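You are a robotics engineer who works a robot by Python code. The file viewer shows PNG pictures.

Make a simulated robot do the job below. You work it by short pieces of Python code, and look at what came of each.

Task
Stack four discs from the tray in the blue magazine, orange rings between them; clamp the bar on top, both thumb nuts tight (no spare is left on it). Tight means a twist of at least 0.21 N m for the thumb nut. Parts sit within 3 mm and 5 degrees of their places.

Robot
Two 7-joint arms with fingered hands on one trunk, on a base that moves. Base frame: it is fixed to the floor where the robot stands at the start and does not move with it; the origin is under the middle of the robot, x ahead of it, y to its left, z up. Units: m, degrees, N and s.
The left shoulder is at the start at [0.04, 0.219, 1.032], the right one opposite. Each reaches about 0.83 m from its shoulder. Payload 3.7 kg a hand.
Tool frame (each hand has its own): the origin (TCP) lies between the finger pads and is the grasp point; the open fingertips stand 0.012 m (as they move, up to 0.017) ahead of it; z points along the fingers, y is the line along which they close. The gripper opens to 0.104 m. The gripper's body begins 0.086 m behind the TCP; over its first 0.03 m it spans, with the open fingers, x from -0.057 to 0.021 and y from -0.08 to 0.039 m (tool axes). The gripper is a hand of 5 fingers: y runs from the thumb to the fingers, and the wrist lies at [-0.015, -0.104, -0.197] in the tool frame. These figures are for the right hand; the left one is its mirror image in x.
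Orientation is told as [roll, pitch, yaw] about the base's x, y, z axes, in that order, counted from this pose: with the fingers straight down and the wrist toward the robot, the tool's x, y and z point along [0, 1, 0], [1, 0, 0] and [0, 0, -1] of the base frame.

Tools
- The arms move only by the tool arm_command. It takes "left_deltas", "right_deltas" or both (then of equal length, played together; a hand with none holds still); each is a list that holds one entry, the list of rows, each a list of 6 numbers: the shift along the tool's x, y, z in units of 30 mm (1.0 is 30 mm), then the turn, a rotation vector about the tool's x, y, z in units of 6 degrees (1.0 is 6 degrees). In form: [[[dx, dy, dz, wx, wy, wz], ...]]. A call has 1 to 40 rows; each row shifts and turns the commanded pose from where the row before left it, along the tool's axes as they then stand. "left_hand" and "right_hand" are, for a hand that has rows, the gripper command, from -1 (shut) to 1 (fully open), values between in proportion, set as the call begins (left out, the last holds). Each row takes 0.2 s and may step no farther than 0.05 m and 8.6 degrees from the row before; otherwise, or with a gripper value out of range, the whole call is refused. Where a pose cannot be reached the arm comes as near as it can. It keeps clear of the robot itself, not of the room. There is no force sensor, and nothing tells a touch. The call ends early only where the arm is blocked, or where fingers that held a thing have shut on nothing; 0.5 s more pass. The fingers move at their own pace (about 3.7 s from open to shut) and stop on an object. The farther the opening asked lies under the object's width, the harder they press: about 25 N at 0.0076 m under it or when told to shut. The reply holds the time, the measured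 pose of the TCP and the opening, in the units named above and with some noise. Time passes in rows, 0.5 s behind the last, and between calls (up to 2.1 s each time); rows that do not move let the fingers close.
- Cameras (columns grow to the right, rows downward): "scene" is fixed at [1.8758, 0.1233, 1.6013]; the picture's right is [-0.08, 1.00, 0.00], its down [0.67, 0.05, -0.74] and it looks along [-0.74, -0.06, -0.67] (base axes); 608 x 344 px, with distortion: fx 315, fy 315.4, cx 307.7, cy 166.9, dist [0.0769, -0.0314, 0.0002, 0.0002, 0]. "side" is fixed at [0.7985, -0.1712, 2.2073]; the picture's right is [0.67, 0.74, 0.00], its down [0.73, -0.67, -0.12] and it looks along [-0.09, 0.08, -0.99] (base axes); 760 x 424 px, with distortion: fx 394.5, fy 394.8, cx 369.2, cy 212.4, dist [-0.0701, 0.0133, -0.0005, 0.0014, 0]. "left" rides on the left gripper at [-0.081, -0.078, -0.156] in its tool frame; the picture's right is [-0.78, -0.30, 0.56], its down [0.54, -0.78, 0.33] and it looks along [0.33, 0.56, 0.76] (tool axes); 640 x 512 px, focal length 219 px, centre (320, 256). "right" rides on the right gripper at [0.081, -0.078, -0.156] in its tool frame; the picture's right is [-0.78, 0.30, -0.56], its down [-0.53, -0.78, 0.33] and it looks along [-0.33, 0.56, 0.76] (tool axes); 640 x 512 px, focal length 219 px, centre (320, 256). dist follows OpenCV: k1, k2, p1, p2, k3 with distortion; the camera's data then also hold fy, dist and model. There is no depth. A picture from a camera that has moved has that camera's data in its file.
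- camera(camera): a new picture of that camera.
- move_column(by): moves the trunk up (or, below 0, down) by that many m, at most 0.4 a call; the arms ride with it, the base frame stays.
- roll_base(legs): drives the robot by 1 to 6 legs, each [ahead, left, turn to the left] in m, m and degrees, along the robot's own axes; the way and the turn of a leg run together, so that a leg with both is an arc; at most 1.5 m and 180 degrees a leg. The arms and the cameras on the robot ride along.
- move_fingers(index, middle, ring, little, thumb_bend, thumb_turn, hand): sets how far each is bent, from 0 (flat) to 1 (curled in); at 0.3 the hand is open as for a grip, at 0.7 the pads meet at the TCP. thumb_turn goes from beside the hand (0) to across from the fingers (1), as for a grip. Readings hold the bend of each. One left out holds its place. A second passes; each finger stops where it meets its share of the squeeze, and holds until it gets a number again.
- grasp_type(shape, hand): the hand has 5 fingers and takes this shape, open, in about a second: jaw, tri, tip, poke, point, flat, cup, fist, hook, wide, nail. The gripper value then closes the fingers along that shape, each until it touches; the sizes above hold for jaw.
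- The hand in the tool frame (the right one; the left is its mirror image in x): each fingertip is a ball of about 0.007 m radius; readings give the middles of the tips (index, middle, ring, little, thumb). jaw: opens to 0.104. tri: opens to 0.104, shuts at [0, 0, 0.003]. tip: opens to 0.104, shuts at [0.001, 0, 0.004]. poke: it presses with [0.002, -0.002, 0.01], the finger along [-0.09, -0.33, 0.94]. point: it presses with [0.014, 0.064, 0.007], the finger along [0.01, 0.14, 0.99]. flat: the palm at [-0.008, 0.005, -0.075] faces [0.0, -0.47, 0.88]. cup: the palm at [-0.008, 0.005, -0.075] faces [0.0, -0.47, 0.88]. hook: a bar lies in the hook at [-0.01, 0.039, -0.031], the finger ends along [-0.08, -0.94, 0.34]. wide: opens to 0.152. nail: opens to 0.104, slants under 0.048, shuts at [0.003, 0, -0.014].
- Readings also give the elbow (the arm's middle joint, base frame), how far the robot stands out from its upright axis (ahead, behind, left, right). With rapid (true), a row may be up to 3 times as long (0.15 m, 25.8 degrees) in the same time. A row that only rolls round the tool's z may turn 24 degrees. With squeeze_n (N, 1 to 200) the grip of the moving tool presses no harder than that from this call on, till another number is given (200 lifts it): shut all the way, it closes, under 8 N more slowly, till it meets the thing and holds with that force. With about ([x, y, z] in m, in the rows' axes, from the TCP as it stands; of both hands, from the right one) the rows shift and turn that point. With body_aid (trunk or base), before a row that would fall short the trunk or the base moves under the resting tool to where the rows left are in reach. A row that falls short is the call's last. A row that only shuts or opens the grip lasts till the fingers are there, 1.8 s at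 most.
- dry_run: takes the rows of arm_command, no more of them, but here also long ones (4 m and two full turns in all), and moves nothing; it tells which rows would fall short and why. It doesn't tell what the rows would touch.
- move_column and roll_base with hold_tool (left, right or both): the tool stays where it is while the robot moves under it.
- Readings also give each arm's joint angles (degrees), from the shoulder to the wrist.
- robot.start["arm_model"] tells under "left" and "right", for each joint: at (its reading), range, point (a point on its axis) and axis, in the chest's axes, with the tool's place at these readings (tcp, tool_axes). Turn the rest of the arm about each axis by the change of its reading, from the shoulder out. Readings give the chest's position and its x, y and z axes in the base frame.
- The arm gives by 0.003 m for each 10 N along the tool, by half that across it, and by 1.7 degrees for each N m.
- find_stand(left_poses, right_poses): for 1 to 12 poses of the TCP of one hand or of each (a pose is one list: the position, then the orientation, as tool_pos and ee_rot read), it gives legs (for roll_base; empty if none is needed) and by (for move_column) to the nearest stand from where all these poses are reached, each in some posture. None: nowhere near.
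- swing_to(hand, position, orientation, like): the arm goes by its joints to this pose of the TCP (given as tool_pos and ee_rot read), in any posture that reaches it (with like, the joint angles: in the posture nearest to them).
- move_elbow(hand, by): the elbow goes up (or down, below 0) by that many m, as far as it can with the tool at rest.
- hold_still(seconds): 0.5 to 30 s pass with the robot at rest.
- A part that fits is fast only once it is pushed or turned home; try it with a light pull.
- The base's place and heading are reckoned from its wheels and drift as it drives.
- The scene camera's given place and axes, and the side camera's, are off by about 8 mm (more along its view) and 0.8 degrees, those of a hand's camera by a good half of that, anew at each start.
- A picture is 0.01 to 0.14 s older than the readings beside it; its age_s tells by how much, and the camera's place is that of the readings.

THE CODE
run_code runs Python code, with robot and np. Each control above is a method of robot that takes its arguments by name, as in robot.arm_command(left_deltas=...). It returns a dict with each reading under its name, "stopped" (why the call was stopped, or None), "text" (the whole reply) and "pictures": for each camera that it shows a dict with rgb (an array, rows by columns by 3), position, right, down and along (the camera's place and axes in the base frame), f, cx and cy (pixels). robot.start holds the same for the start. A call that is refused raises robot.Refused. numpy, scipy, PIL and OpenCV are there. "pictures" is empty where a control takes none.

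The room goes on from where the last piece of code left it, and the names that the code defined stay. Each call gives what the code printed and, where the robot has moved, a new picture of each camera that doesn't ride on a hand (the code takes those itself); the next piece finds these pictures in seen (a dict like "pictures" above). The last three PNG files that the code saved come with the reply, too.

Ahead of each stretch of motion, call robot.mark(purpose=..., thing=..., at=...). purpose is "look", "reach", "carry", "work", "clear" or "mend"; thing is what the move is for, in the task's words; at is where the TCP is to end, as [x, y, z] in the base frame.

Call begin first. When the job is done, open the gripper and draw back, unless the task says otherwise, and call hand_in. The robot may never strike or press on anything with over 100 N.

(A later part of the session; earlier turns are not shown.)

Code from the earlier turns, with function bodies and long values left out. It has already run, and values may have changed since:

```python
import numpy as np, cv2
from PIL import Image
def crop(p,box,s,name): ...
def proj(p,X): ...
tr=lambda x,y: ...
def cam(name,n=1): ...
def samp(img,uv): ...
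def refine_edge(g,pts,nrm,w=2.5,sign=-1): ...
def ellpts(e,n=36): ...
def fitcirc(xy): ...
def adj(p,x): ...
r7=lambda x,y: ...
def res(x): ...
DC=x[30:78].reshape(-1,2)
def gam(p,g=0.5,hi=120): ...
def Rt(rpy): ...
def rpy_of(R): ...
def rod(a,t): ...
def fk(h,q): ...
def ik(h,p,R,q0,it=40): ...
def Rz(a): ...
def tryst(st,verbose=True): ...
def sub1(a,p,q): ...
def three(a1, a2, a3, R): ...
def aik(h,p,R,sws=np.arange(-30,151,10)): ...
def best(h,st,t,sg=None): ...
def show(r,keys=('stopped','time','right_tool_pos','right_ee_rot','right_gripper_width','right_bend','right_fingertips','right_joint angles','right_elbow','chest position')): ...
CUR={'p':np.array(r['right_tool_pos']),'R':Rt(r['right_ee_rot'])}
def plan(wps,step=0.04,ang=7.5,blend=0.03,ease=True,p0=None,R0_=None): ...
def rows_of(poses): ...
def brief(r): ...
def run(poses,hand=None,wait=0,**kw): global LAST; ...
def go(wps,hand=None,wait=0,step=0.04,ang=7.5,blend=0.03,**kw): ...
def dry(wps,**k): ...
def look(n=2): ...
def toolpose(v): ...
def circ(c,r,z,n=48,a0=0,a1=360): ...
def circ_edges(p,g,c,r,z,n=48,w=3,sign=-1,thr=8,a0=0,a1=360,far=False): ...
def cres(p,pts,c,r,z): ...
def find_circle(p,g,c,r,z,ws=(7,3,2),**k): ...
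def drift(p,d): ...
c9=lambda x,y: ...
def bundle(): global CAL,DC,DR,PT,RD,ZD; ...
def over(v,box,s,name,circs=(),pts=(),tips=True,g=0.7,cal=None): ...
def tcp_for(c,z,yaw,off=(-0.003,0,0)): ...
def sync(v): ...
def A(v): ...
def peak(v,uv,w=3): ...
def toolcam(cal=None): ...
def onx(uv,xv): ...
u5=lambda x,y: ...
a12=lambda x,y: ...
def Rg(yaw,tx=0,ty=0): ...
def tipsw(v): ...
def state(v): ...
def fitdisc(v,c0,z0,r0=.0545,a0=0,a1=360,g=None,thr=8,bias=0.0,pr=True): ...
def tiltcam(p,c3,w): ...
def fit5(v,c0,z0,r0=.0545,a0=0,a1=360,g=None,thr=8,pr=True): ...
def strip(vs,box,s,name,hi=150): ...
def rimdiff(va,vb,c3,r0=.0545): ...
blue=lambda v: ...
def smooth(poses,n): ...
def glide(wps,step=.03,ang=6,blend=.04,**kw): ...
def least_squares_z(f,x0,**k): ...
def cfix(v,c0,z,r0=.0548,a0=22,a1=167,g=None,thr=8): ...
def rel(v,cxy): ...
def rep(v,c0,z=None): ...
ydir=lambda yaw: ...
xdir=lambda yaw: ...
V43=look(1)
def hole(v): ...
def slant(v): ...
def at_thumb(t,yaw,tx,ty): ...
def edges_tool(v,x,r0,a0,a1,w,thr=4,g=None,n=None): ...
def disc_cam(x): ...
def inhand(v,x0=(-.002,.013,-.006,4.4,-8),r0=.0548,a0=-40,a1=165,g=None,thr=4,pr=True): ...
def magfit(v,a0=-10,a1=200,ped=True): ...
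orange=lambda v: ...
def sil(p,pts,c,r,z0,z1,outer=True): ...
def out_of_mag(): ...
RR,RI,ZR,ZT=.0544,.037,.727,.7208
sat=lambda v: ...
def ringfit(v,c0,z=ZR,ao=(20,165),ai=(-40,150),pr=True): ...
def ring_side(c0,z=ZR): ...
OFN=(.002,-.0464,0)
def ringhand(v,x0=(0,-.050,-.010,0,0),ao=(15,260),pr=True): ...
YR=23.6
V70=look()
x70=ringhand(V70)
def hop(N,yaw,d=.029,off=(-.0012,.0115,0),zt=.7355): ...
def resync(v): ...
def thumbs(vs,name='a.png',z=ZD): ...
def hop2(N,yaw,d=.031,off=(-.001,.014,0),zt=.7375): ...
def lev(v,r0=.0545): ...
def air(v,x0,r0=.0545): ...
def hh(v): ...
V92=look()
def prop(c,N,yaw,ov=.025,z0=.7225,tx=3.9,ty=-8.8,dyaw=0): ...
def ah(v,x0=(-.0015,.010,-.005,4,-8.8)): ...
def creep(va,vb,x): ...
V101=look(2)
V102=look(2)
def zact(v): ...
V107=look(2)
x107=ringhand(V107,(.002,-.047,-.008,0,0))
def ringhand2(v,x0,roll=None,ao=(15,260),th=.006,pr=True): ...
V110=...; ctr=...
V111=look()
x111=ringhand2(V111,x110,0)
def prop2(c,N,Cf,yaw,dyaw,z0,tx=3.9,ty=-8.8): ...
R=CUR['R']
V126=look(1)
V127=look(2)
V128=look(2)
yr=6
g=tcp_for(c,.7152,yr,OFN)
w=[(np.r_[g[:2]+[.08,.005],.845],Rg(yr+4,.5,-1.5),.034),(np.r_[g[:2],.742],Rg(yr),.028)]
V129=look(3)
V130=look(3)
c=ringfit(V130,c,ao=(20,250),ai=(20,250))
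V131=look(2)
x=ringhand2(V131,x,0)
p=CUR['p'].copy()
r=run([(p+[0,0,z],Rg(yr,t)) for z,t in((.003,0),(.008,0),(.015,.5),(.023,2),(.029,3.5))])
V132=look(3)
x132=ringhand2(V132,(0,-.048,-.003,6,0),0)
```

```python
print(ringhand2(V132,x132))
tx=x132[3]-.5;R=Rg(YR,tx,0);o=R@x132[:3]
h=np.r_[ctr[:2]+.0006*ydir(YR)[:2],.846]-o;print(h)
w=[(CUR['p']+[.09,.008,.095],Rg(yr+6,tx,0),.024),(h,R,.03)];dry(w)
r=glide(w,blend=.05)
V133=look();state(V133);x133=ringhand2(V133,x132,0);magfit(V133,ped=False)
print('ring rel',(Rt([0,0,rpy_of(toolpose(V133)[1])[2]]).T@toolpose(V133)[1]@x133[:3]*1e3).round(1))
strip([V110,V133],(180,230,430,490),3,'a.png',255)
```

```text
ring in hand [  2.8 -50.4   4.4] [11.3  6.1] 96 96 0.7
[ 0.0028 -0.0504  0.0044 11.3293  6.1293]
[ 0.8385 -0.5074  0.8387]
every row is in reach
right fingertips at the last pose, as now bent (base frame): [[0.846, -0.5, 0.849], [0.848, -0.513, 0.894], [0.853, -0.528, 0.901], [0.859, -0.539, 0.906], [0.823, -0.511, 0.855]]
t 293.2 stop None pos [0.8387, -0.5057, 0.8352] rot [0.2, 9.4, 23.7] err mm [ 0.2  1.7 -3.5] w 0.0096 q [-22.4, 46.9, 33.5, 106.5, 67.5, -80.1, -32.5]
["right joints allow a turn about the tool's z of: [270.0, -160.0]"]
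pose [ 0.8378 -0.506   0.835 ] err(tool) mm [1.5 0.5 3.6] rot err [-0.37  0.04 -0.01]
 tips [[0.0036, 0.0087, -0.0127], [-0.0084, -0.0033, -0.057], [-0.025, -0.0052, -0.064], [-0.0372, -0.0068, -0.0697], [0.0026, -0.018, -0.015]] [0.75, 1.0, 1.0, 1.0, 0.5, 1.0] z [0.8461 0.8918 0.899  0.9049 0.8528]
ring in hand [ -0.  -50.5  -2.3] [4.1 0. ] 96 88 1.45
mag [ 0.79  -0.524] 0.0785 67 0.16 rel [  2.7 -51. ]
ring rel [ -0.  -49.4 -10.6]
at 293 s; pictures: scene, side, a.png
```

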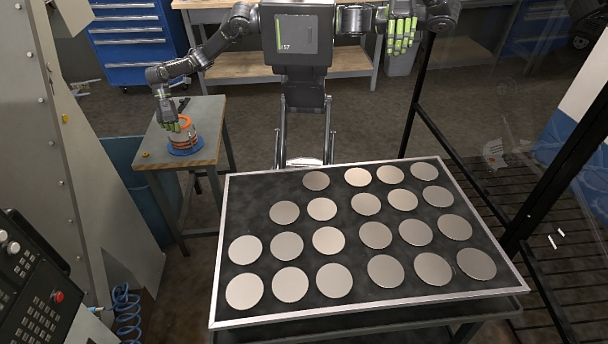

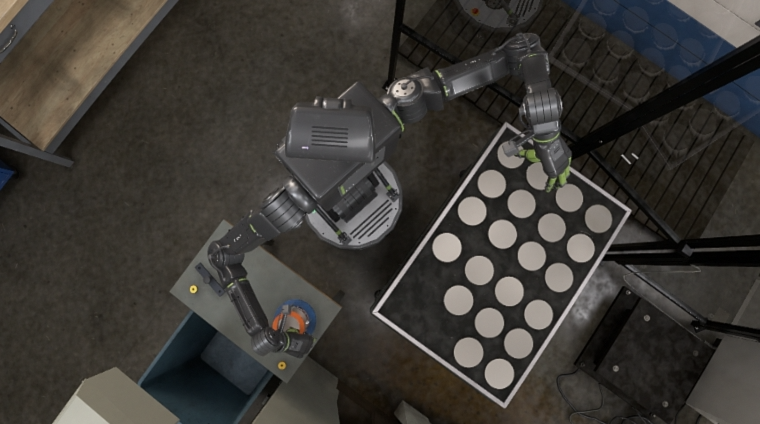

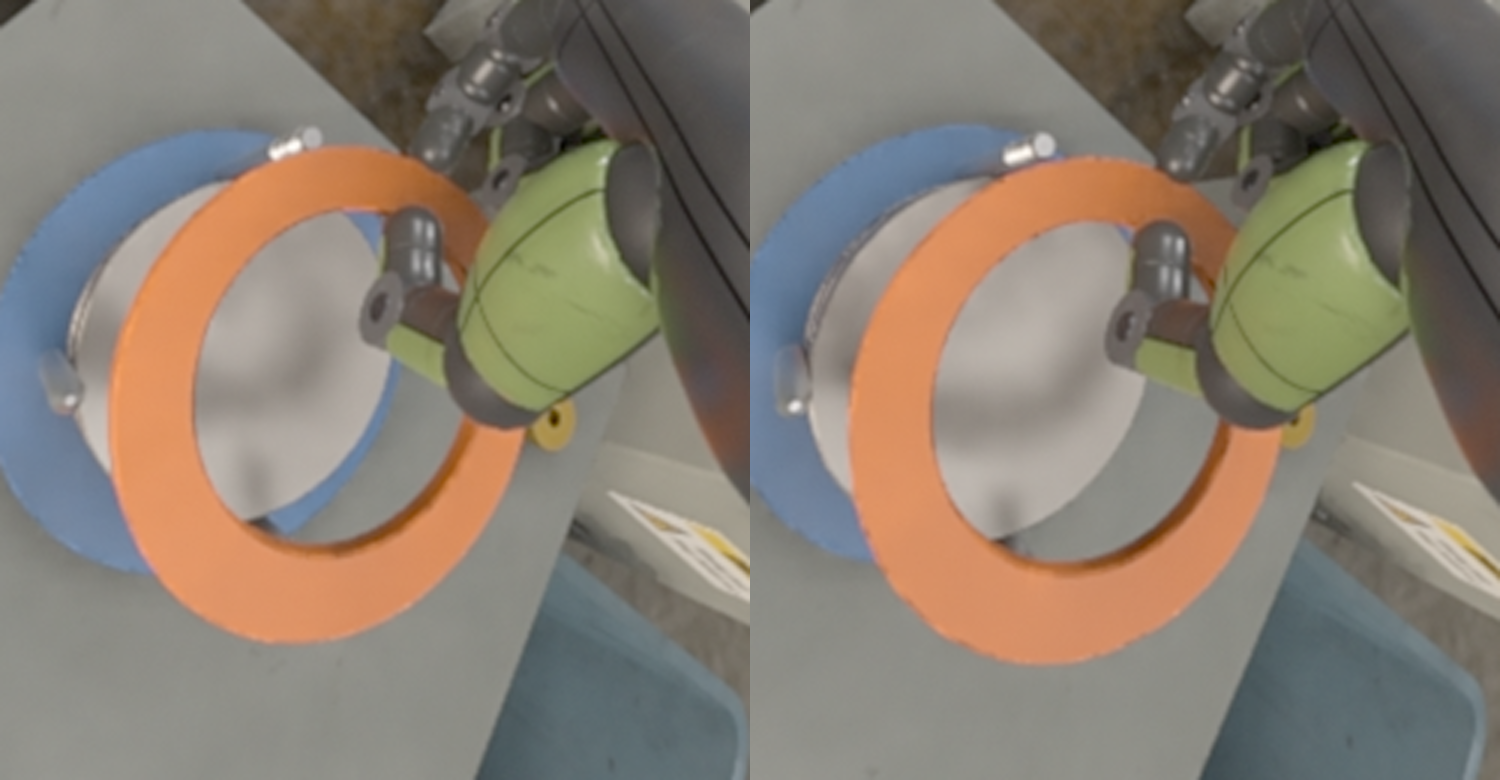

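```python
V134=look(3)
for v in(V133,V134):
    a=ringhand2(v,x133,0);b=ringhand2(v,a);b=ringhand2(v,np.r_[a[:4],-8])
def showring(v,x,name):
    x0,y0,s=190,260,4;im=cv2.resize(np.ascontiguousarray(v['rgb'][y0:y0+220,x0:x0+200]).astype(np.uint8),None,fx=s,fy=s,interpolation=cv2.INTER_CUBIC)
    for rr in(RR,RI):
        for z,col in((0,(0,0,255)),(-.0065,(0,255,0))):
            for u in proj(disc_cam(x),circ(np.zeros(2),rr,z,90)): cv2.circle(im,tuple(int(round(q)) for q in(u-[x0,y0]+.5)*s-.5),1,col,-1)
    return im
Image.fromarray(np.hstack([showring(V134,a,''),showring(V134,b,'')])).save('a.png')
```

```text
ring in hand [ -0.  -50.5  -2.3] [4.1 0. ] 96 88 1.45
ring in hand [  0.1 -50.9   0.4] [8.  8.4] 96 96 0.95
ring in hand [  0.1 -50.9   0.4] [8.  8.4] 96 96 0.95
ring in hand [ -0.  -50.5  -2.3] [4.1 0. ] 96 87 1.44
ring in hand [  0.1 -50.9   0.4] [8.  8.4] 96 96 0.95
ring in hand [  0.1 -50.9   0.4] [8.  8.4] 96 96 0.95
at 293 s; pictures: a.png
```

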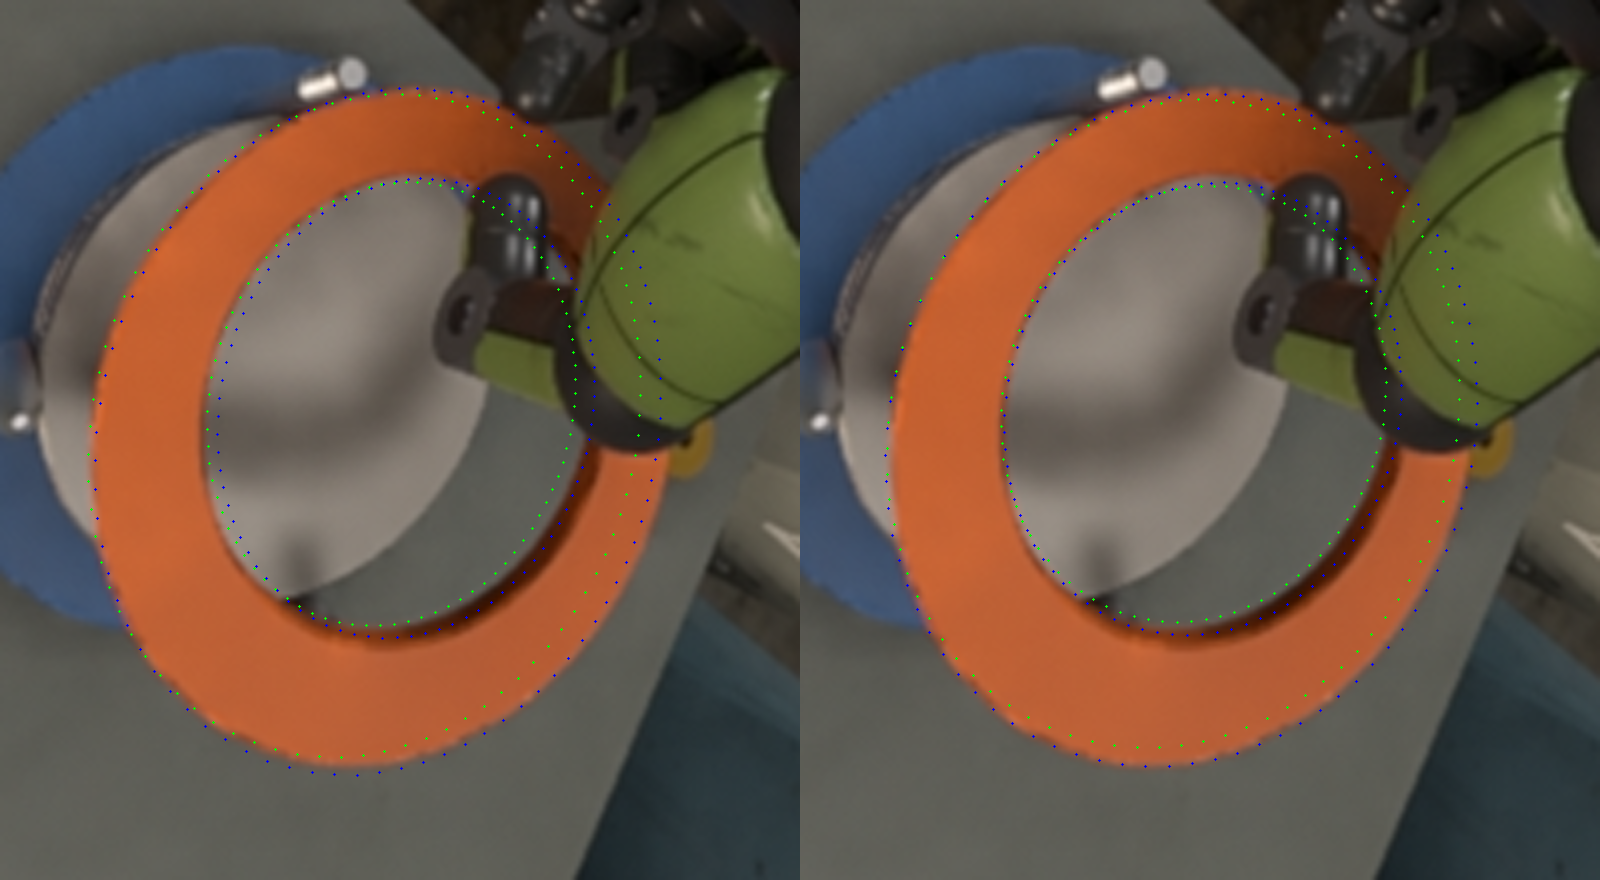

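```python
for RI in(.037,.0378,.0385):
    print(RI)
    for v,x0 in((V107,x107),(V131,[.0027,-.051,-.011,0,0]),(V70,x70),(V111,x111),(V134,b)): xx=ringhand2(v,x0,th=.007)
RI=.0378
```

```text
0.037
ring in hand [  1.1 -47.7 -10.6] [2.2 3.5] 96 90 1.28
ring in hand [  2.6 -51.1 -11.8] [3.  5.9] 96 96 1.62
ring in hand [ -0.9 -50.8  -3.3] [4.5 4.8] 96 96 1.14
ring in hand [ -0.4 -47.7   0. ] [8.2 4.4] 96 96 1.09
ring in hand [  0.1 -50.8   0.5] [7.6 8.7] 96 96 1.12
0.0378
ring in hand [  0.8 -47.5 -11.1] [1.2 1.7] 96 96 1.32
ring in hand [  2.3 -50.9 -11.9] [1.6 2.7] 96 96 1.53
ring in hand [ -1.2 -50.7  -3.7] [3.6 2.2] 96 96 0.72
ring in hand [ -0.6 -47.6  -1. ] [8.4 1.9] 96 96 0.72
ring in hand [ -0.2 -50.8  -0.5] [8.  6.7] 96 96 0.75
0.0385
ring in hand [  0.6 -47.4 -11.6] [0.7 0.7] 96 96 1.3
ring in hand [  2.1 -50.7 -12. ] [0.4 0.6] 96 96 1.35
ring in hand [ -1.4 -50.5  -4.1] [3.4 0.6] 96 96 0.8
ring in hand [ -0.8 -47.6  -1.8] [8.9 0.3] 96 96 0.61
ring in hand [ -0.4 -50.8  -1.5] [8.9 4.8] 96 96 0.64
at 293 s; pictures: none, as the robot has not moved
```

```python
RI=.0385;x134=ringhand2(V134,b,th=.007)
p=CUR['p']+.0032*xdir(YR)-.0006*ydir(YR);R=Rg(YR,9,4)
r=run([(np.r_[p[:2],.837],Rg(YR,9.4,2.5))]+[(np.r_[p[:2],z],R) for z in(.833,.828,.822,.818)])
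V135=look();state(V135);x135=ringhand2(V135,x134,th=.007);magfit(V135,ped=False)
strip([V134,V135],(180,230,430,490),3,'a.png',255)
if np.abs(x135[3:]-x134[3:]).max()<1.5 and abs(x135[2]-x134[2])<.0012:
    e=zact(V135)-.818
    r=glide([(np.r_[p[:2],.7765-e],Rg(YR,8,3.5),.011)])
    V136=look();state(V136);x136=ringhand2(V136,x135,th=.007);magfit(V136,ped=False)
    strip([V135,V136],(180,230,430,490),3,'a.png',255)
```

```text
ring in hand [ -0.4 -50.8  -1.5] [8.9 4.8] 96 96 0.64
t 294.5 stop None pos [0.8367, -0.5035, 0.8156] rot [4.2, 8.9, 23.7] err mm [ 0.   1.2 -2.4] w 0.0096 q [-21.2, 45.8, 31.8, 102.0, 69.8, -79.4, -34.7]
["right joints allow a turn about the tool's z of: [270.0, -160.0]"]
pose [ 0.8377 -0.503   0.8155] err(tool) mm [0.9 2.  2.3] rot err [-0.15  0.07  0.01]
 tips [[0.0036, 0.0087, -0.0127], [-0.0084, -0.0033, -0.057], [-0.025, -0.0052, -0.064], [-0.0372, -0.0068, -0.0697], [0.0026, -0.018, -0.015]] [0.75, 1.0, 1.0, 1.0, 0.5, 1.0] z [0.8269 0.8716 0.8776 0.8826 0.8332]
ring in hand [ -0.7 -50.9  -1.5] [9.  4.8] 96 96 0.76
mag [ 0.7922 -0.524 ] 0.0785 65 0.19 rel [ -0.8 -50.1]
t 296.3 stop None pos [0.836, -0.5043, 0.777] rot [3.5, 8.1, 23.7] err mm [-0.7  0.4 -2. ] w 0.0097 q [-20.9, 42.9, 28.7, 98.3, 67.6, -74.4, -38.9]
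["right joints allow a turn about the tool's z of: [270.0, -150.0]"]
pose [ 0.8366 -0.5043  0.7779] err(tool) mm [0.3 0.2 1.1] rot err [ 0.02 -0.06  0.23]
 tips [[0.0036, 0.0087, -0.0127], [-0.0084, -0.0033, -0.057], [-0.025, -0.0052, -0.064], [-0.0372, -0.0068, -0.0697], [0.0026, -0.018, -0.015]] [0.75, 1.0, 1.0, 1.0, 0.5, 1.0] z [0.7894 0.8342 0.8404 0.8455 0.7954]
ring in hand [ -0.9 -50.9  -2.1] [8.2 4.8] 96 96 1.26
mag [ 0.7909 -0.5249] 0.0785 72 0.17 rel [ -0.5 -50.1]
at 296 s; pictures: scene, side, a.png
```

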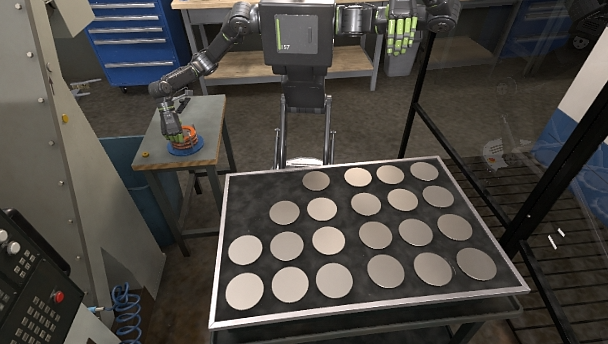

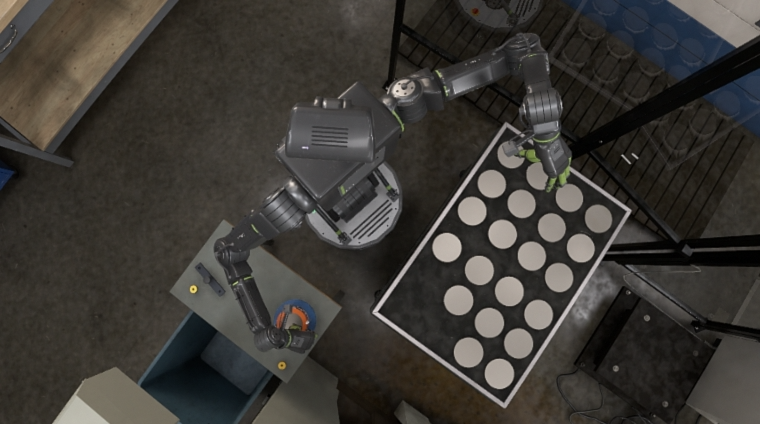

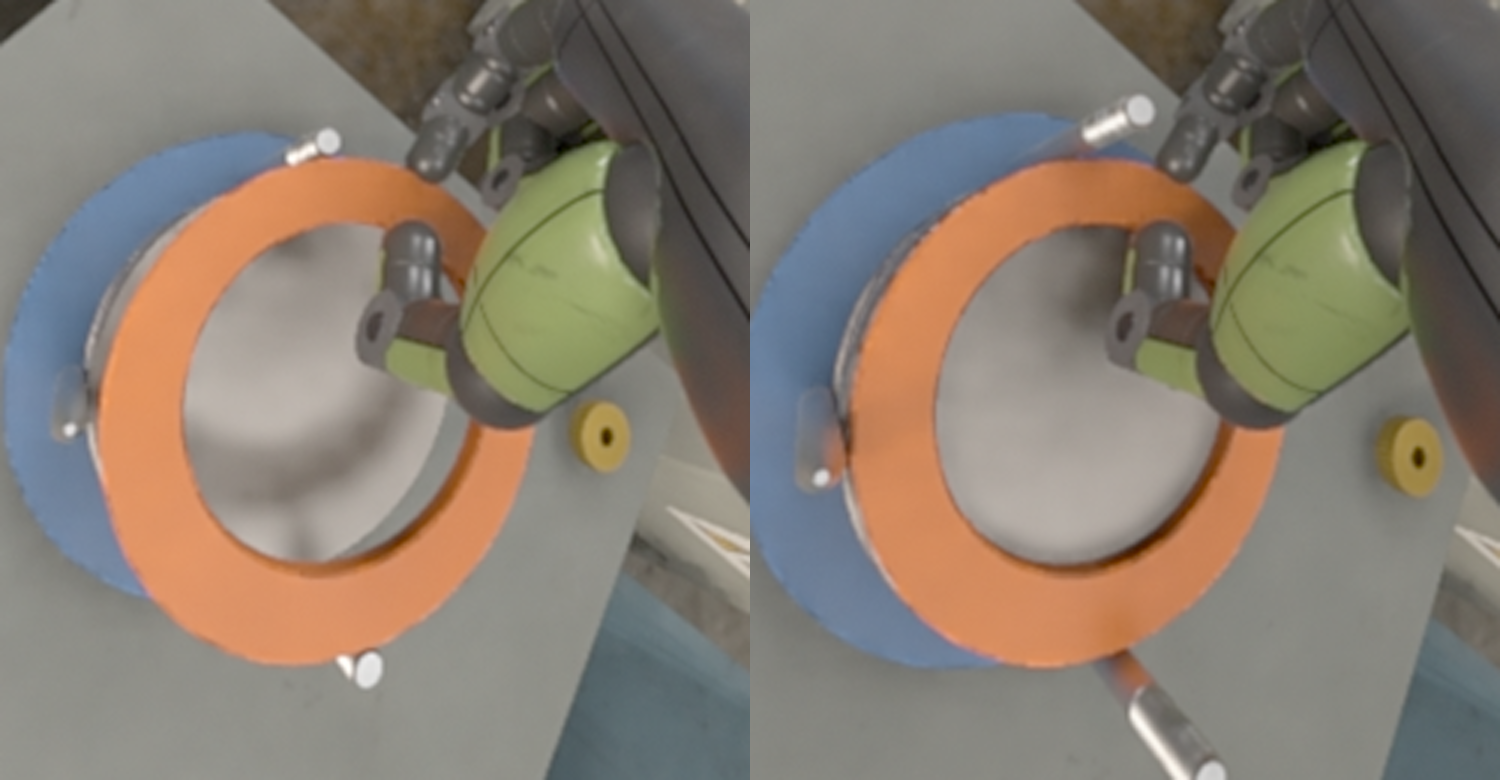

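```python
robot.mark(purpose='clear',thing='orange ring',at=[0.836,-0.505,0.855])
r=run([(CUR['p']-[0,0,.0012],Rg(YR,7.5,3.3))],hand=2*.03/.104-1,wait=2)
V137=look();state(V137)
assert r['right_gripper_width']>.027
yg=22;c=np.array([1.1433,-.0292])
g=tcp_for(c,.7248,yg,(-.0015,.0100,0))
robot.mark(purpose='reach',thing='disc',at=list(map(float,g)))
w=[(np.r_[CUR['p'][:2],.865],Rg(YR,6.5,2),.03),(np.array([1.06,-.18,.845]),Rg(yg,4.8,-6),.045),(np.r_[g[:2],.755],Rg(yg,4.6,-9),.04)]
t=robot.dry_run(right_deltas=[rows_of(plan(w+[(g-[0,0,.01],w[-1][1]),(g+[-.008,.052,.01],Rg(yg,2.5,-2.5)),(g+[-.008,.052,-.008],Rg(yg,2.5,-2.5))]))])['text'];print(t);assert t.startswith('every')
r=glide(w,blend=.04)
r=robot.grasp_type(shape='wide',hand='right');LAST=r;brief(r)
V138=look();c=rep(V138,c)
f=find_circle(A(V138),V138['rgb'].mean(2),DC[11],.0548,ZD,n=72,thr=8);print(DC[11],f[0],f[1]);N=f[0]
over(V138,(60,130,460,460),2.6,'a.png',circs=[(c,.0548,ZD),(N,.0548,ZD)])
s=cam('side',2);crop(s,(260,290,330,355),8,'b.png')
```

```text
t 297.5 stop None pos [0.8367, -0.5041, 0.7768] rot [3.3, 7.6, 23.6] err mm [ 0.   0.6 -1. ] w 0.0321 q [-21.0, 42.6, 28.9, 98.1, 67.7, -74.0, -39.5]
["right joints allow a turn about the tool's z of: [270.0, -150.0]"]
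pose [ 0.8359 -0.5052  0.7765] err(tool) mm [-0.3 -0.7  1.3] rot err [ 0.15 -0.04  0.15]
 tips [[0.0022, 0.0231, -0.0135], [-0.0081, -0.0025, -0.0503], [-0.025, -0.0077, -0.0591], [-0.0376, -0.0085, -0.065], [0.0028, -0.0243, -0.0151]] [0.7, 0.95, 0.97, 0.98, 0.5, 1.0] z [0.7869 0.8262 0.8346 0.8399 0.7949]
every row is in reach
right fingertips at the last pose, as now bent (base frame): [[1.146, 0.032, 0.729], [1.127, 0.014, 0.767], [1.13, -0.002, 0.777], [1.133, -0.013, 0.783], [1.103, 0.015, 0.732]]
t 302.5 stop None pos [1.1336, -0.0292, 0.7541] rot [-9.1, 4.3, 21.7] err mm [ 0.1  2.4 -0.9] w 0.0298 q [47.3, -2.6, -48.7, 51.0, 13.8, -59.2, 18.0]
["right joints allow a turn about the tool's z of: [40.0, -40.0]"]
t 303.4 stop None pos [1.1336, -0.03, 0.7545] rot [-9.1, 4.3, 21.7] err mm [ 0.1  1.6 -0.5] w 0.1473 q [47.3, -2.6, -48.7, 51.1, 13.9, -59.3, 17.9]
pose [ 1.1334 -0.0299  0.7562] err(tool) mm [ 1.4  0.5 -1.5] rot err [-0.11 -0.03  0.06]
 tips [[0.0061, 0.0806, -0.0134], [-0.0112, 0.0774, -0.011], [-0.0301, 0.0733, -0.011], [-0.0459, 0.0689, -0.0283], [-0.0011, -0.0821, -0.0132]] [0.15, 0.2, 0.21, 0.14, 0.0, 1.0] z [0.7622 0.7628 0.7661 0.7859 0.7758]
centre [ 1.143  -0.0294] rel [-3.   9.1] rad [73.1 69.4 69.8 72.9 90. ]
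[1.1165 0.1037] [1.1166 0.1044] 0.05419858365923118
at 303 s; pictures: scene, side, a.png, b.png
```

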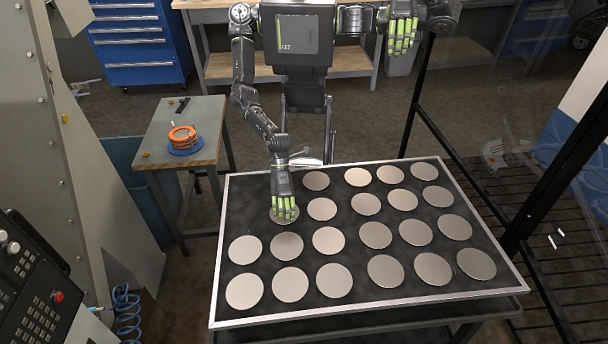

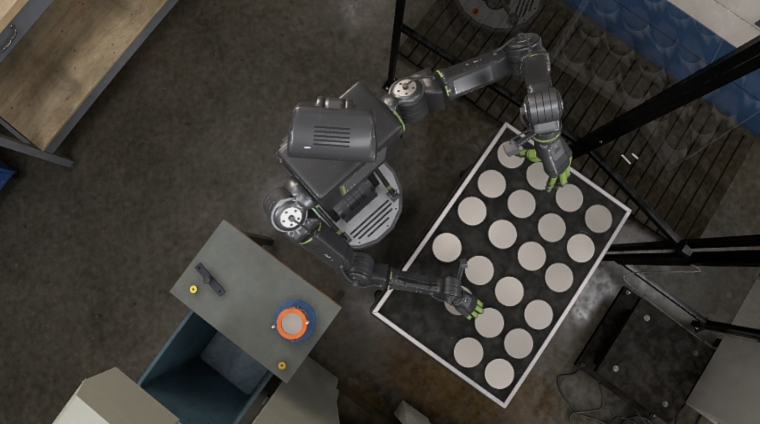

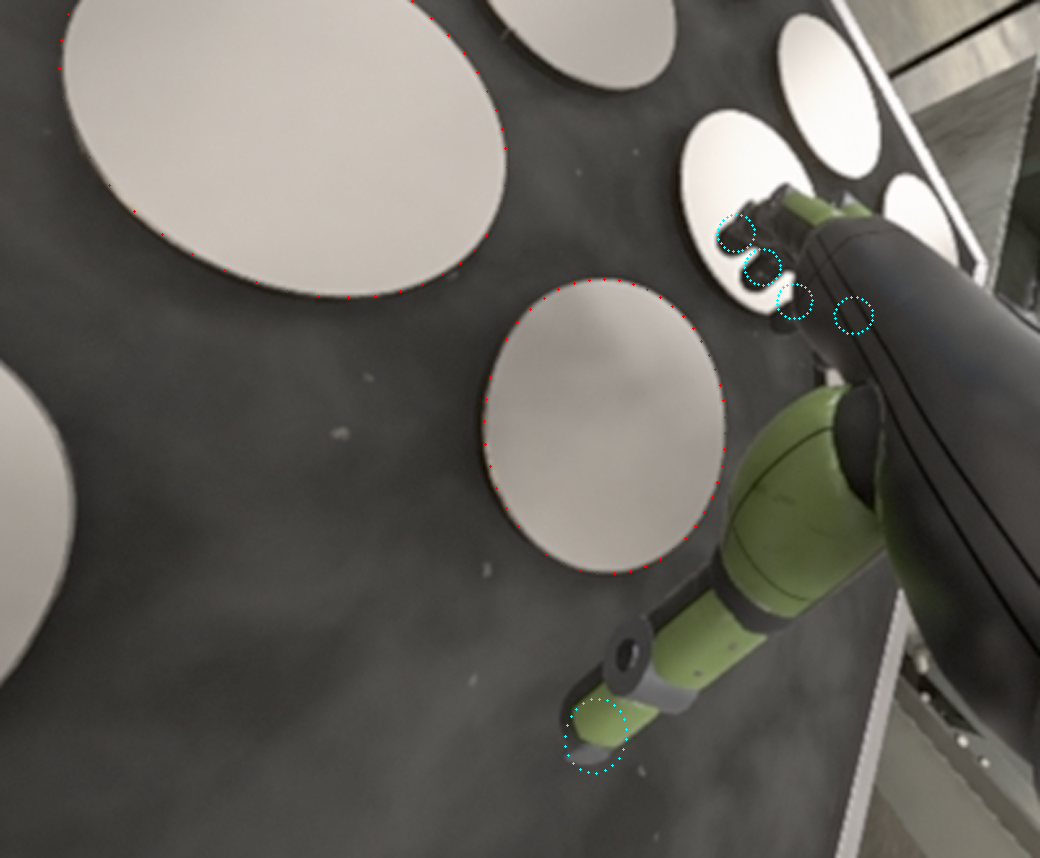

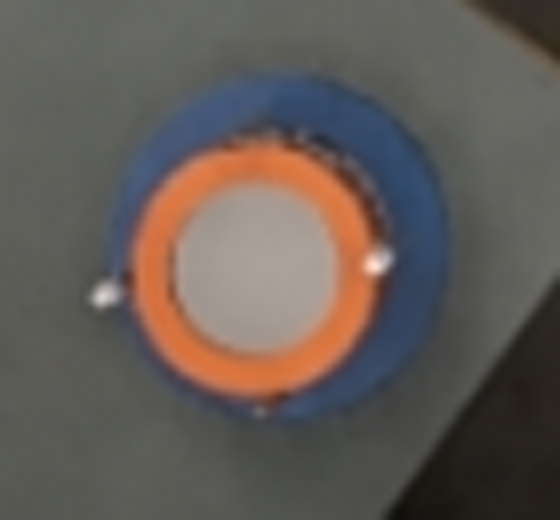

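```python
p=CUR['p']-.0019*ydir(yg)-.0014*xdir(yg)
r=run([(np.r_[p[:2],z],Rg(yg,4.8,-9)) for z in(.749,.740,.732,.726,.7240)],hand=.81,squeeze_n=8)
V139=look();c=rep(V139,c);x,T=hh(V139)
assert .0085<x[1]<.012 and T[0,2]>0.0005
r=run([],hand=-1,wait=1,squeeze_n=8)
V140=look();c=rep(V140,c);hh(V140)
strip([V92,V139,V140],(260,200,400,430),4,'a.png',200)
```

```text
t 304.9 stop None pos [1.1319, -0.0331, 0.7238] rot [-9.1, 4.9, 21.6] err mm [-0.3  0.5 -0.2] w 0.1405 q [50.2, -1.7, -59.4, 44.5, 20.9, -52.5, 22.7]
["right joints allow a turn about the tool's z of: [40.0, -30.0]"]
pose [ 1.1329 -0.0328  0.7255] err(tool) mm [ 0.2  0.8 -1.6] rot err [ 0.09 -0.05  0.09]
 tips [[0.0058, 0.0739, -0.0081], [-0.0106, 0.076, -0.0075], [-0.0281, 0.0762, -0.0111], [-0.0443, 0.0719, -0.0326], [0.0, -0.0757, -0.0085]] [0.21, 0.21, 0.19, 0.09, 0.0, 1.0] z [0.7263 0.7281 0.7344 0.7585 0.7403]
centre [ 1.1437 -0.0295] rel [-0.9 11.2] rad [63.5 65.8 70.6 74.1 86. ]
disc [ 0.  10.6  0.7] [ 4.8 -9.1] h [ 2.4  4.2 10.5 16.3] rad [64.1 66.6 71.6 85.2]
t 310.4 stop None pos [1.1322, -0.0332, 0.7236] rot [-9.0, 4.9, 21.6] err mm [-0.   0.4 -0.4] w 0.1182 q [50.2, -1.7, -59.3, 44.4, 20.9, -52.4, 22.6]
["right joints allow a turn about the tool's z of: [40.0, -30.0]"]
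pose [ 1.1332 -0.0328  0.7253] err(tool) mm [ 0.1  1.1 -1.5] rot err [ 0.07 -0.04  0.09]
 tips [[0.006, 0.0719, -0.0064], [-0.0112, 0.0702, -0.0038], [-0.0279, 0.0665, -0.0027], [-0.0439, 0.0594, -0.0209], [0.0001, -0.0573, 0.0021]] [0.23, 0.23, 0.26, 0.27, 0.34, 0.97] z [0.7246 0.7249 0.7268 0.7478 0.7281]
centre [ 1.1436 -0.0293] rel [-0.6 10.9] rad [61.6 60.3 61.9 64.2 68.2]
disc [ 0.2 10.2  0.2] [ 4.8 -9.1] h [0.4 0.7 2.6 3.8] rad [62.4 61.2 63.  67.4]
at 311 s; pictures: scene, side, a.png
```

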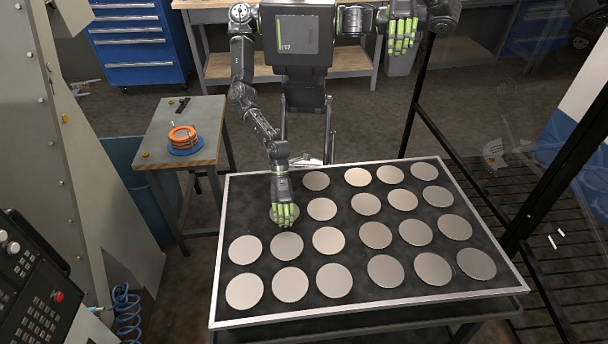

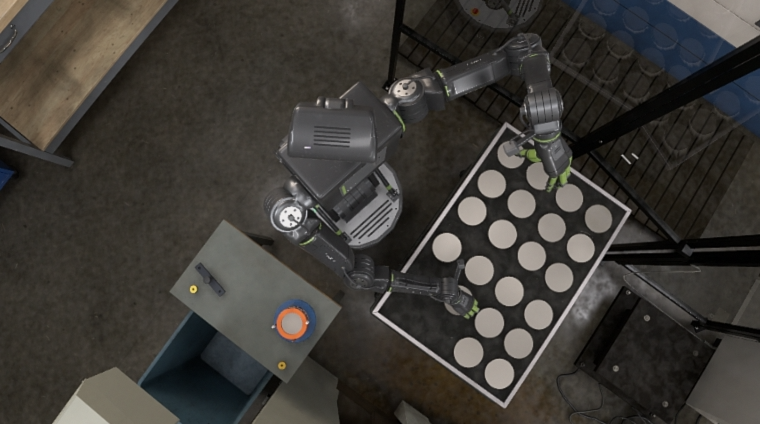

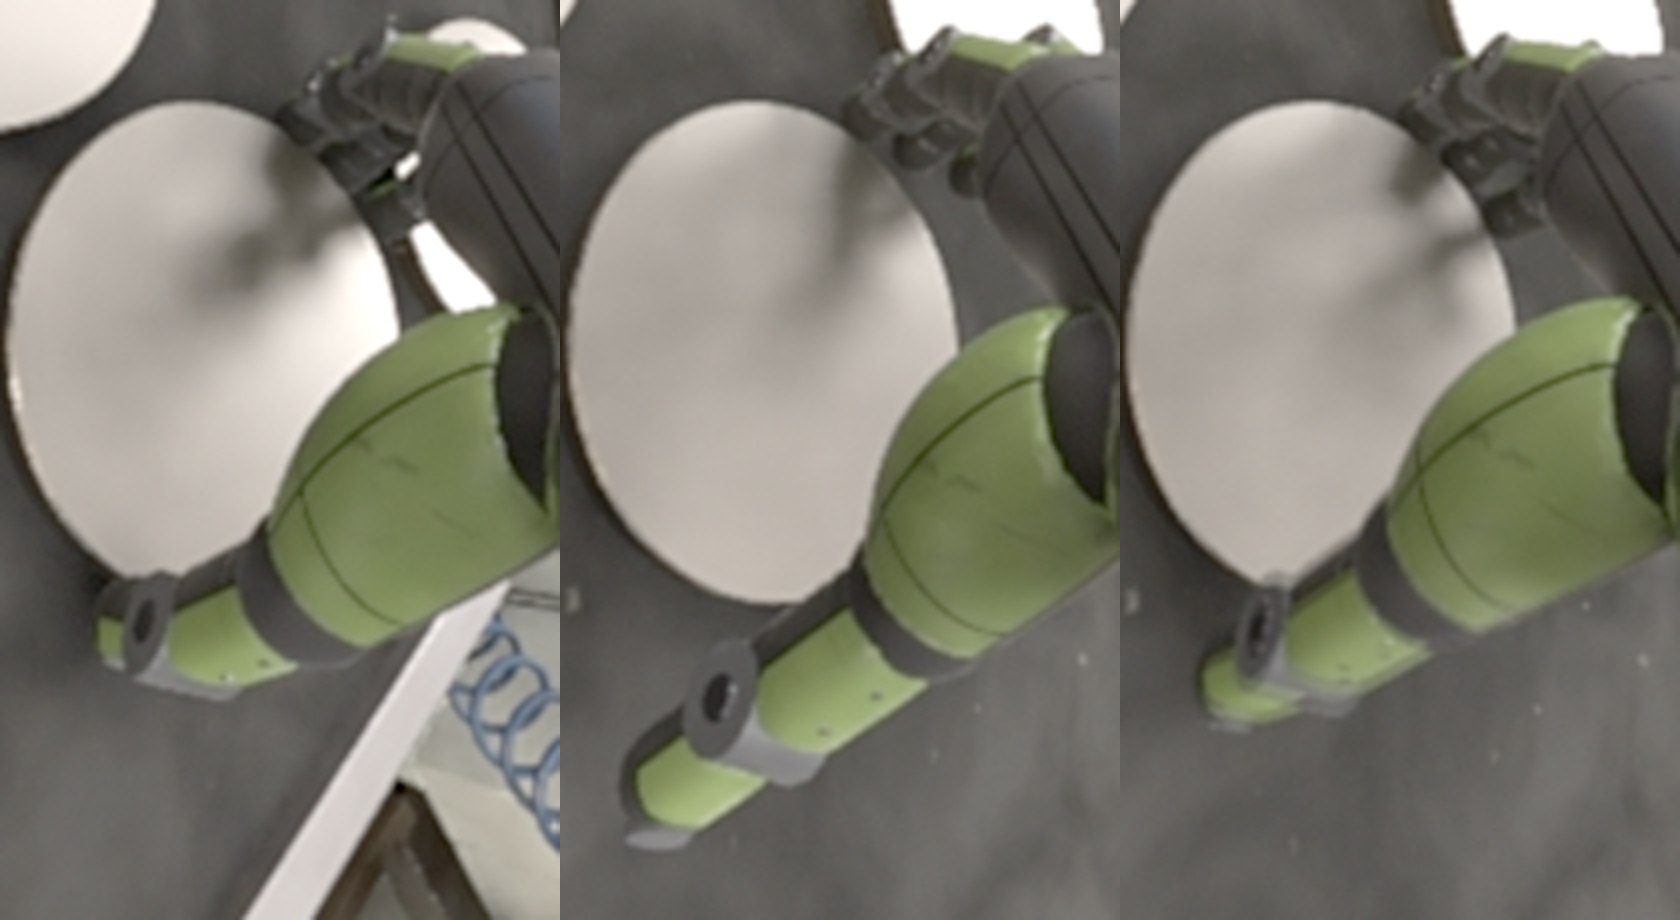

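```python
r=run([],wait=1)
V141=look();c=rep(V141,c);hh(V141)
strip([V43,V140,V141],(260,200,400,430),4,'a.png',200)
```

```text
t 313.9 stop None pos [1.1322, -0.0332, 0.7236] rot [-9.0, 4.9, 21.6] err mm [-0.   0.4 -0.4] w 0.1176 q [50.2, -1.7, -59.3, 44.4, 20.9, -52.4, 22.6]
["right joints allow a turn about the tool's z of: [40.0, -30.0]"]
pose [ 1.1332 -0.0328  0.7253] err(tool) mm [ 0.1  1.1 -1.5] rot err [ 0.07 -0.04  0.09]
 tips [[0.006, 0.0719, -0.0064], [-0.0112, 0.0702, -0.0038], [-0.0279, 0.0665, -0.0027], [-0.0439, 0.0594, -0.0209], [0.0001, -0.0573, 0.0021]] [0.23, 0.23, 0.26, 0.27, 0.33, 0.97] z [0.7246 0.7249 0.7268 0.7478 0.7281]
centre [ 1.1436 -0.0294] rel [-0.6 10.9] rad [61.6 60.3 61.9 64.2 68.2]
disc [ 0.2 10.2  0.3] [ 4.8 -9.1] h [0.5 0.8 2.6 3.9] rad [62.4 61.2 63.  67.4]
at 315 s; pictures: scene, side, a.png
```

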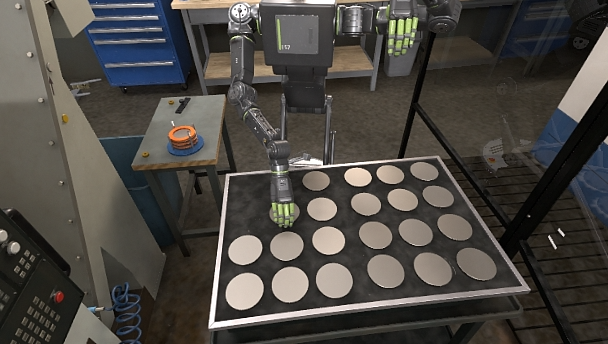

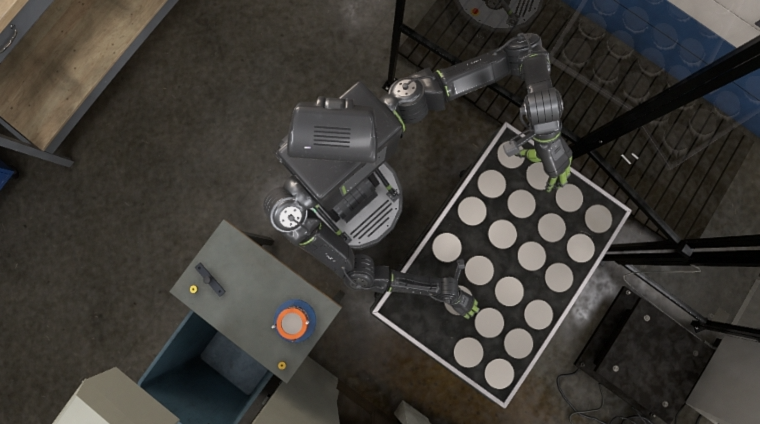

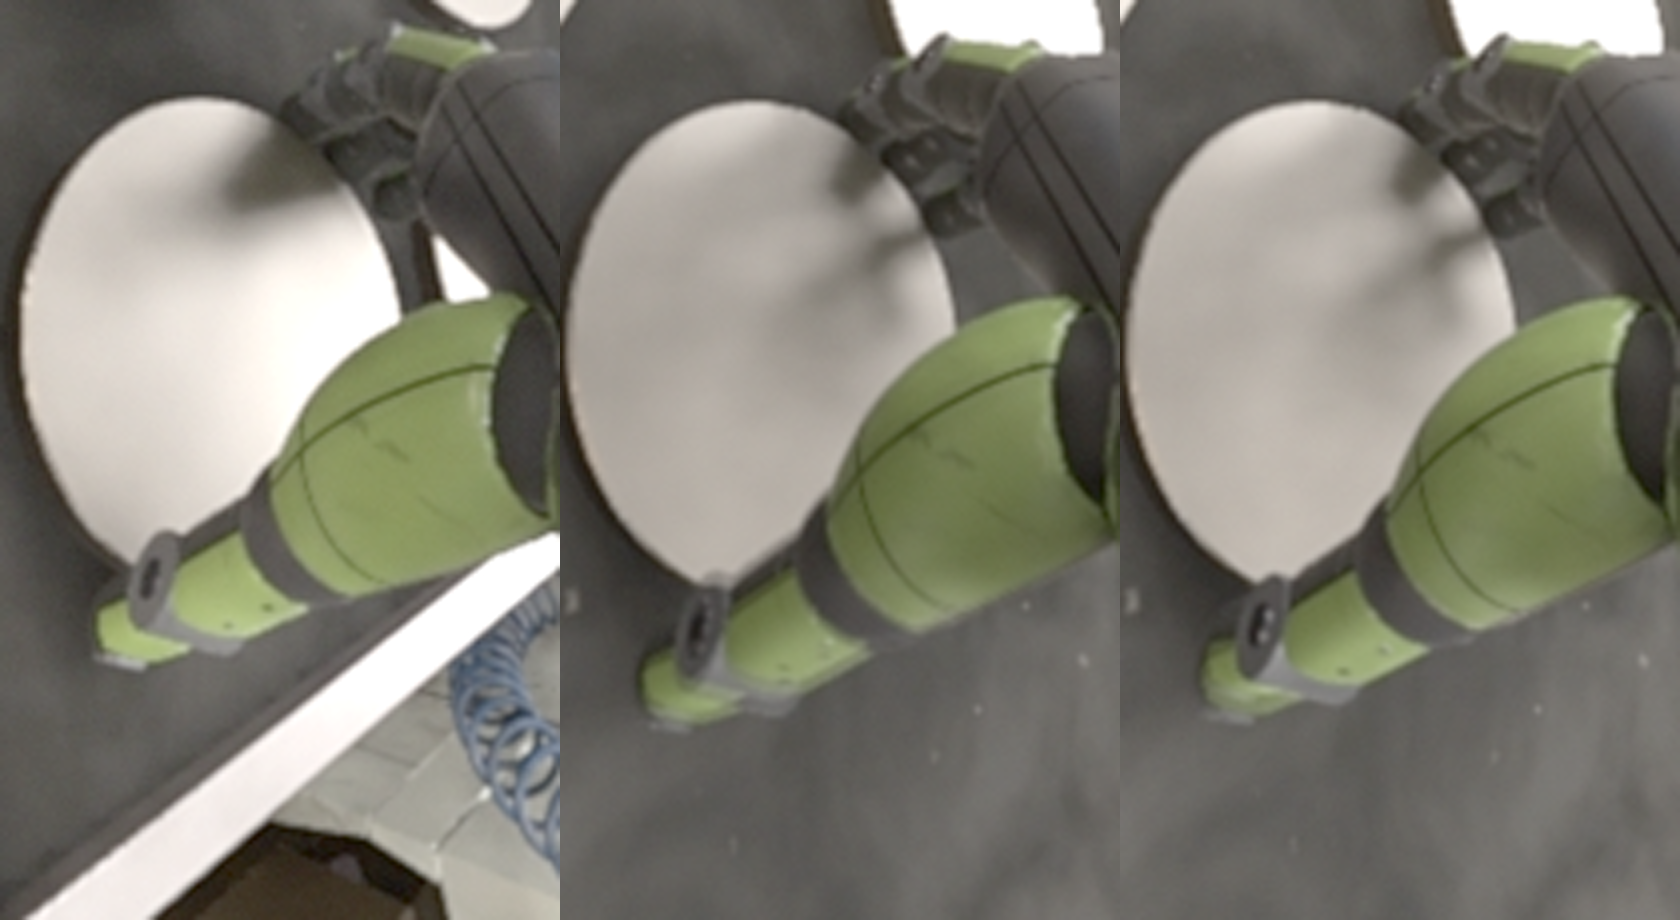

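```python
r=run([(CUR['p']+.001*xdir(yg)-[0,0,.0005],Rg(yg,4.5,-8.9))],hand=-1,wait=2,squeeze_n=14)
V142=look();c=rep(V142,c);hh(V142)
strip([V43,V92,V142],(260,200,400,430),4,'a.png',200)
```

```text
t 317.9 stop None pos [1.132, -0.0329, 0.7233] rot [-9.0, 4.5, 21.7] err mm [ 0.1 -0.3 -0.2] w 0.1178 q [49.9, -1.6, -59.5, 44.8, 20.2, -52.1, 23.2]
["right joints allow a turn about the tool's z of: [40.0, -30.0]"]
pose [ 1.1323 -0.032   0.7245] err(tool) mm [ 0.3  0.6 -1.1] rot err [ 0.02 -0.23  0.09]
 tips [[0.006, 0.0719, -0.0064], [-0.0112, 0.0702, -0.0038], [-0.0279, 0.0665, -0.0027], [-0.0439, 0.0594, -0.0209], [-0.0003, -0.0592, 0.0014]] [0.22, 0.23, 0.26, 0.27, 0.34, 0.97] z [0.7242 0.7245 0.7264 0.7474 0.7278]
centre [ 1.1427 -0.0288] rel [-0.9 10.8] rad [61.8 60.4 61.9 63.9 70. ]
disc [-0.2 10.4  0.1] [ 4.5 -9.1] h [0.7 1.  2.8 4.2] rad [62.2 60.9 62.6 69.5]
at 319 s; pictures: scene, side, a.png
```

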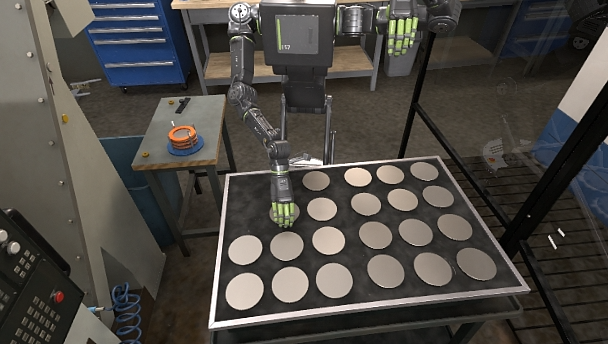

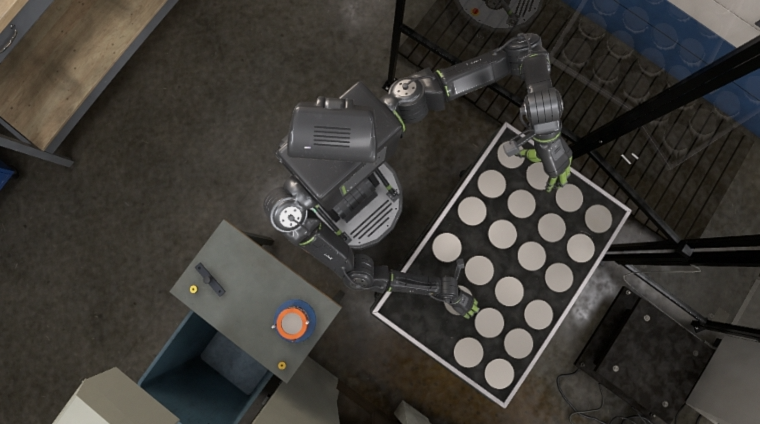

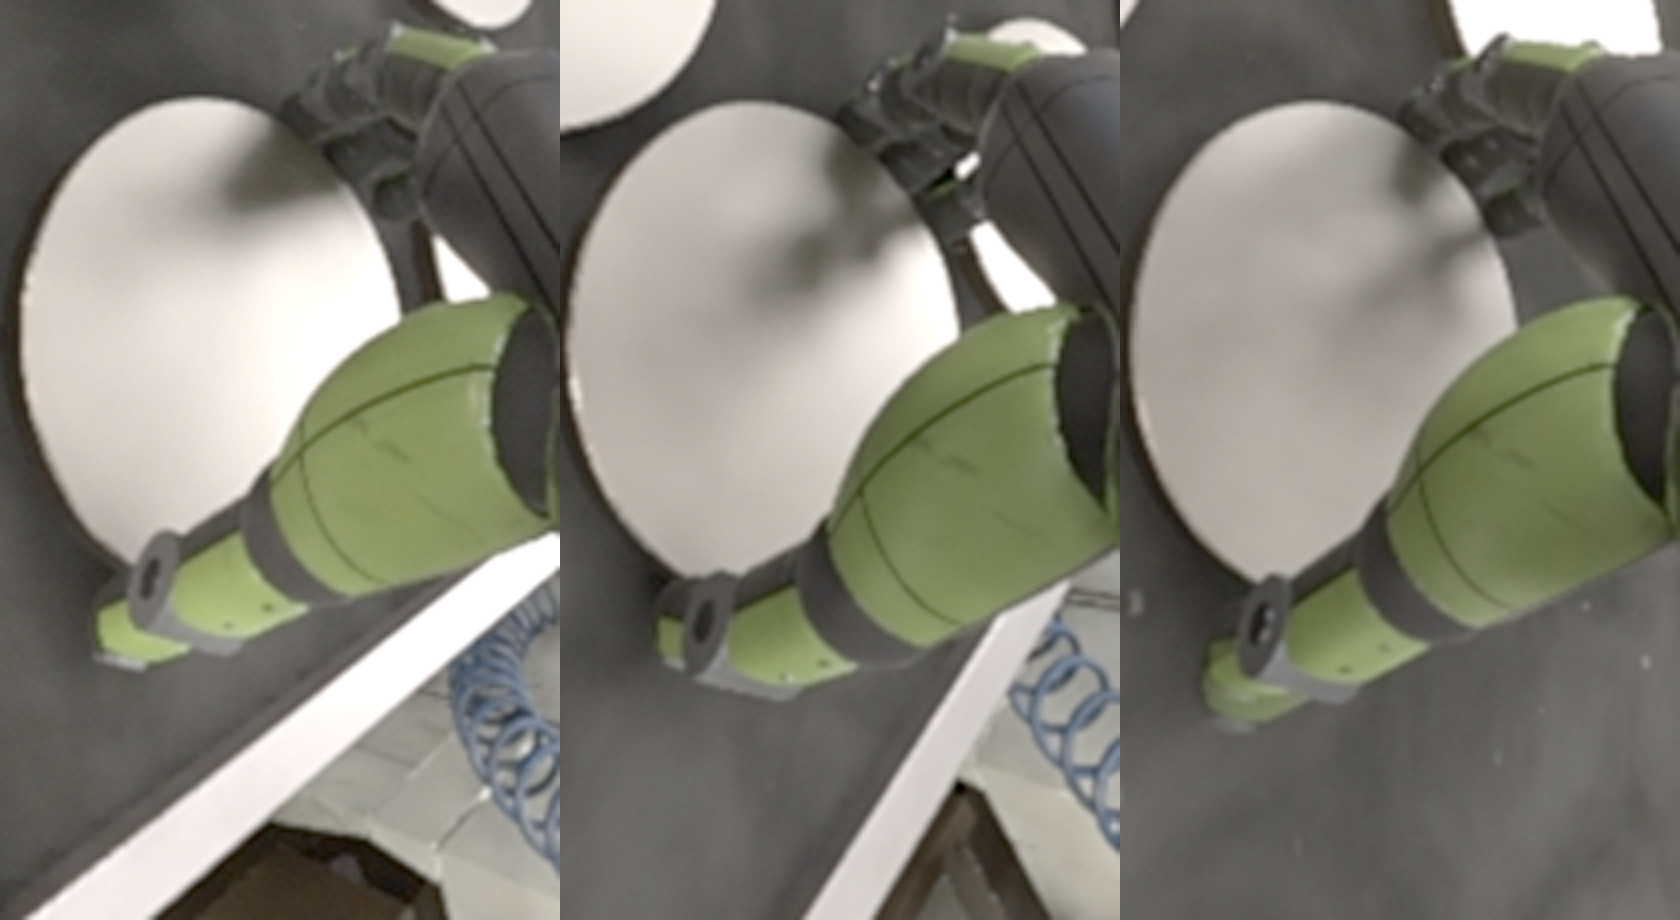

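```python
p=CUR['p']+.0004*xdir(yg)
r=run([(np.r_[p[:2],.7218],Rg(yg,3.3,-8.8)),(np.r_[p[:2],.7198],Rg(yg,2.0,-8.6))],wait=1,squeeze_n=10)
V143=look();c=rep(V143,c);hh(V143)
strip([V43,V142,V143],(260,200,400,430),4,'a.png',200)
```

```text
t 321.8 stop None pos [1.1324, -0.0316, 0.721] rot [-8.4, 2.0, 22.0] err mm [0.7 0.7 1.2] w 0.1187 q [48.3, -0.1, -59.5, 47.4, 18.6, -50.0, 24.8]
["right joints allow a turn about the tool's z of: [40.0, -40.0]"]
pose [ 1.133  -0.0327  0.7211] err(tool) mm [-1.1  1.  -1.2] rot err [-0.06  0.1  -0.15]
 tips [[0.006, 0.0719, -0.0064], [-0.0112, 0.0702, -0.0038], [-0.0279, 0.0665, -0.0027], [-0.0439, 0.0594, -0.0209], [0.0, -0.0563, 0.0029]] [0.23, 0.23, 0.26, 0.27, 0.33, 0.98] z [0.7241 0.7241 0.7256 0.7462 0.7202]
centre [ 1.1432 -0.0305] rel [-1.8 10.2] rad [62.4 60.8 61.9 63.2 66.6]
disc [-1.6  9.8 -2.3] [ 2.  -8.5] h [ 0.8  0.8  2.3 -3.2] rad [62.7 61.2 62.5 66.2]
at 323 s; pictures: scene, side, a.png
```

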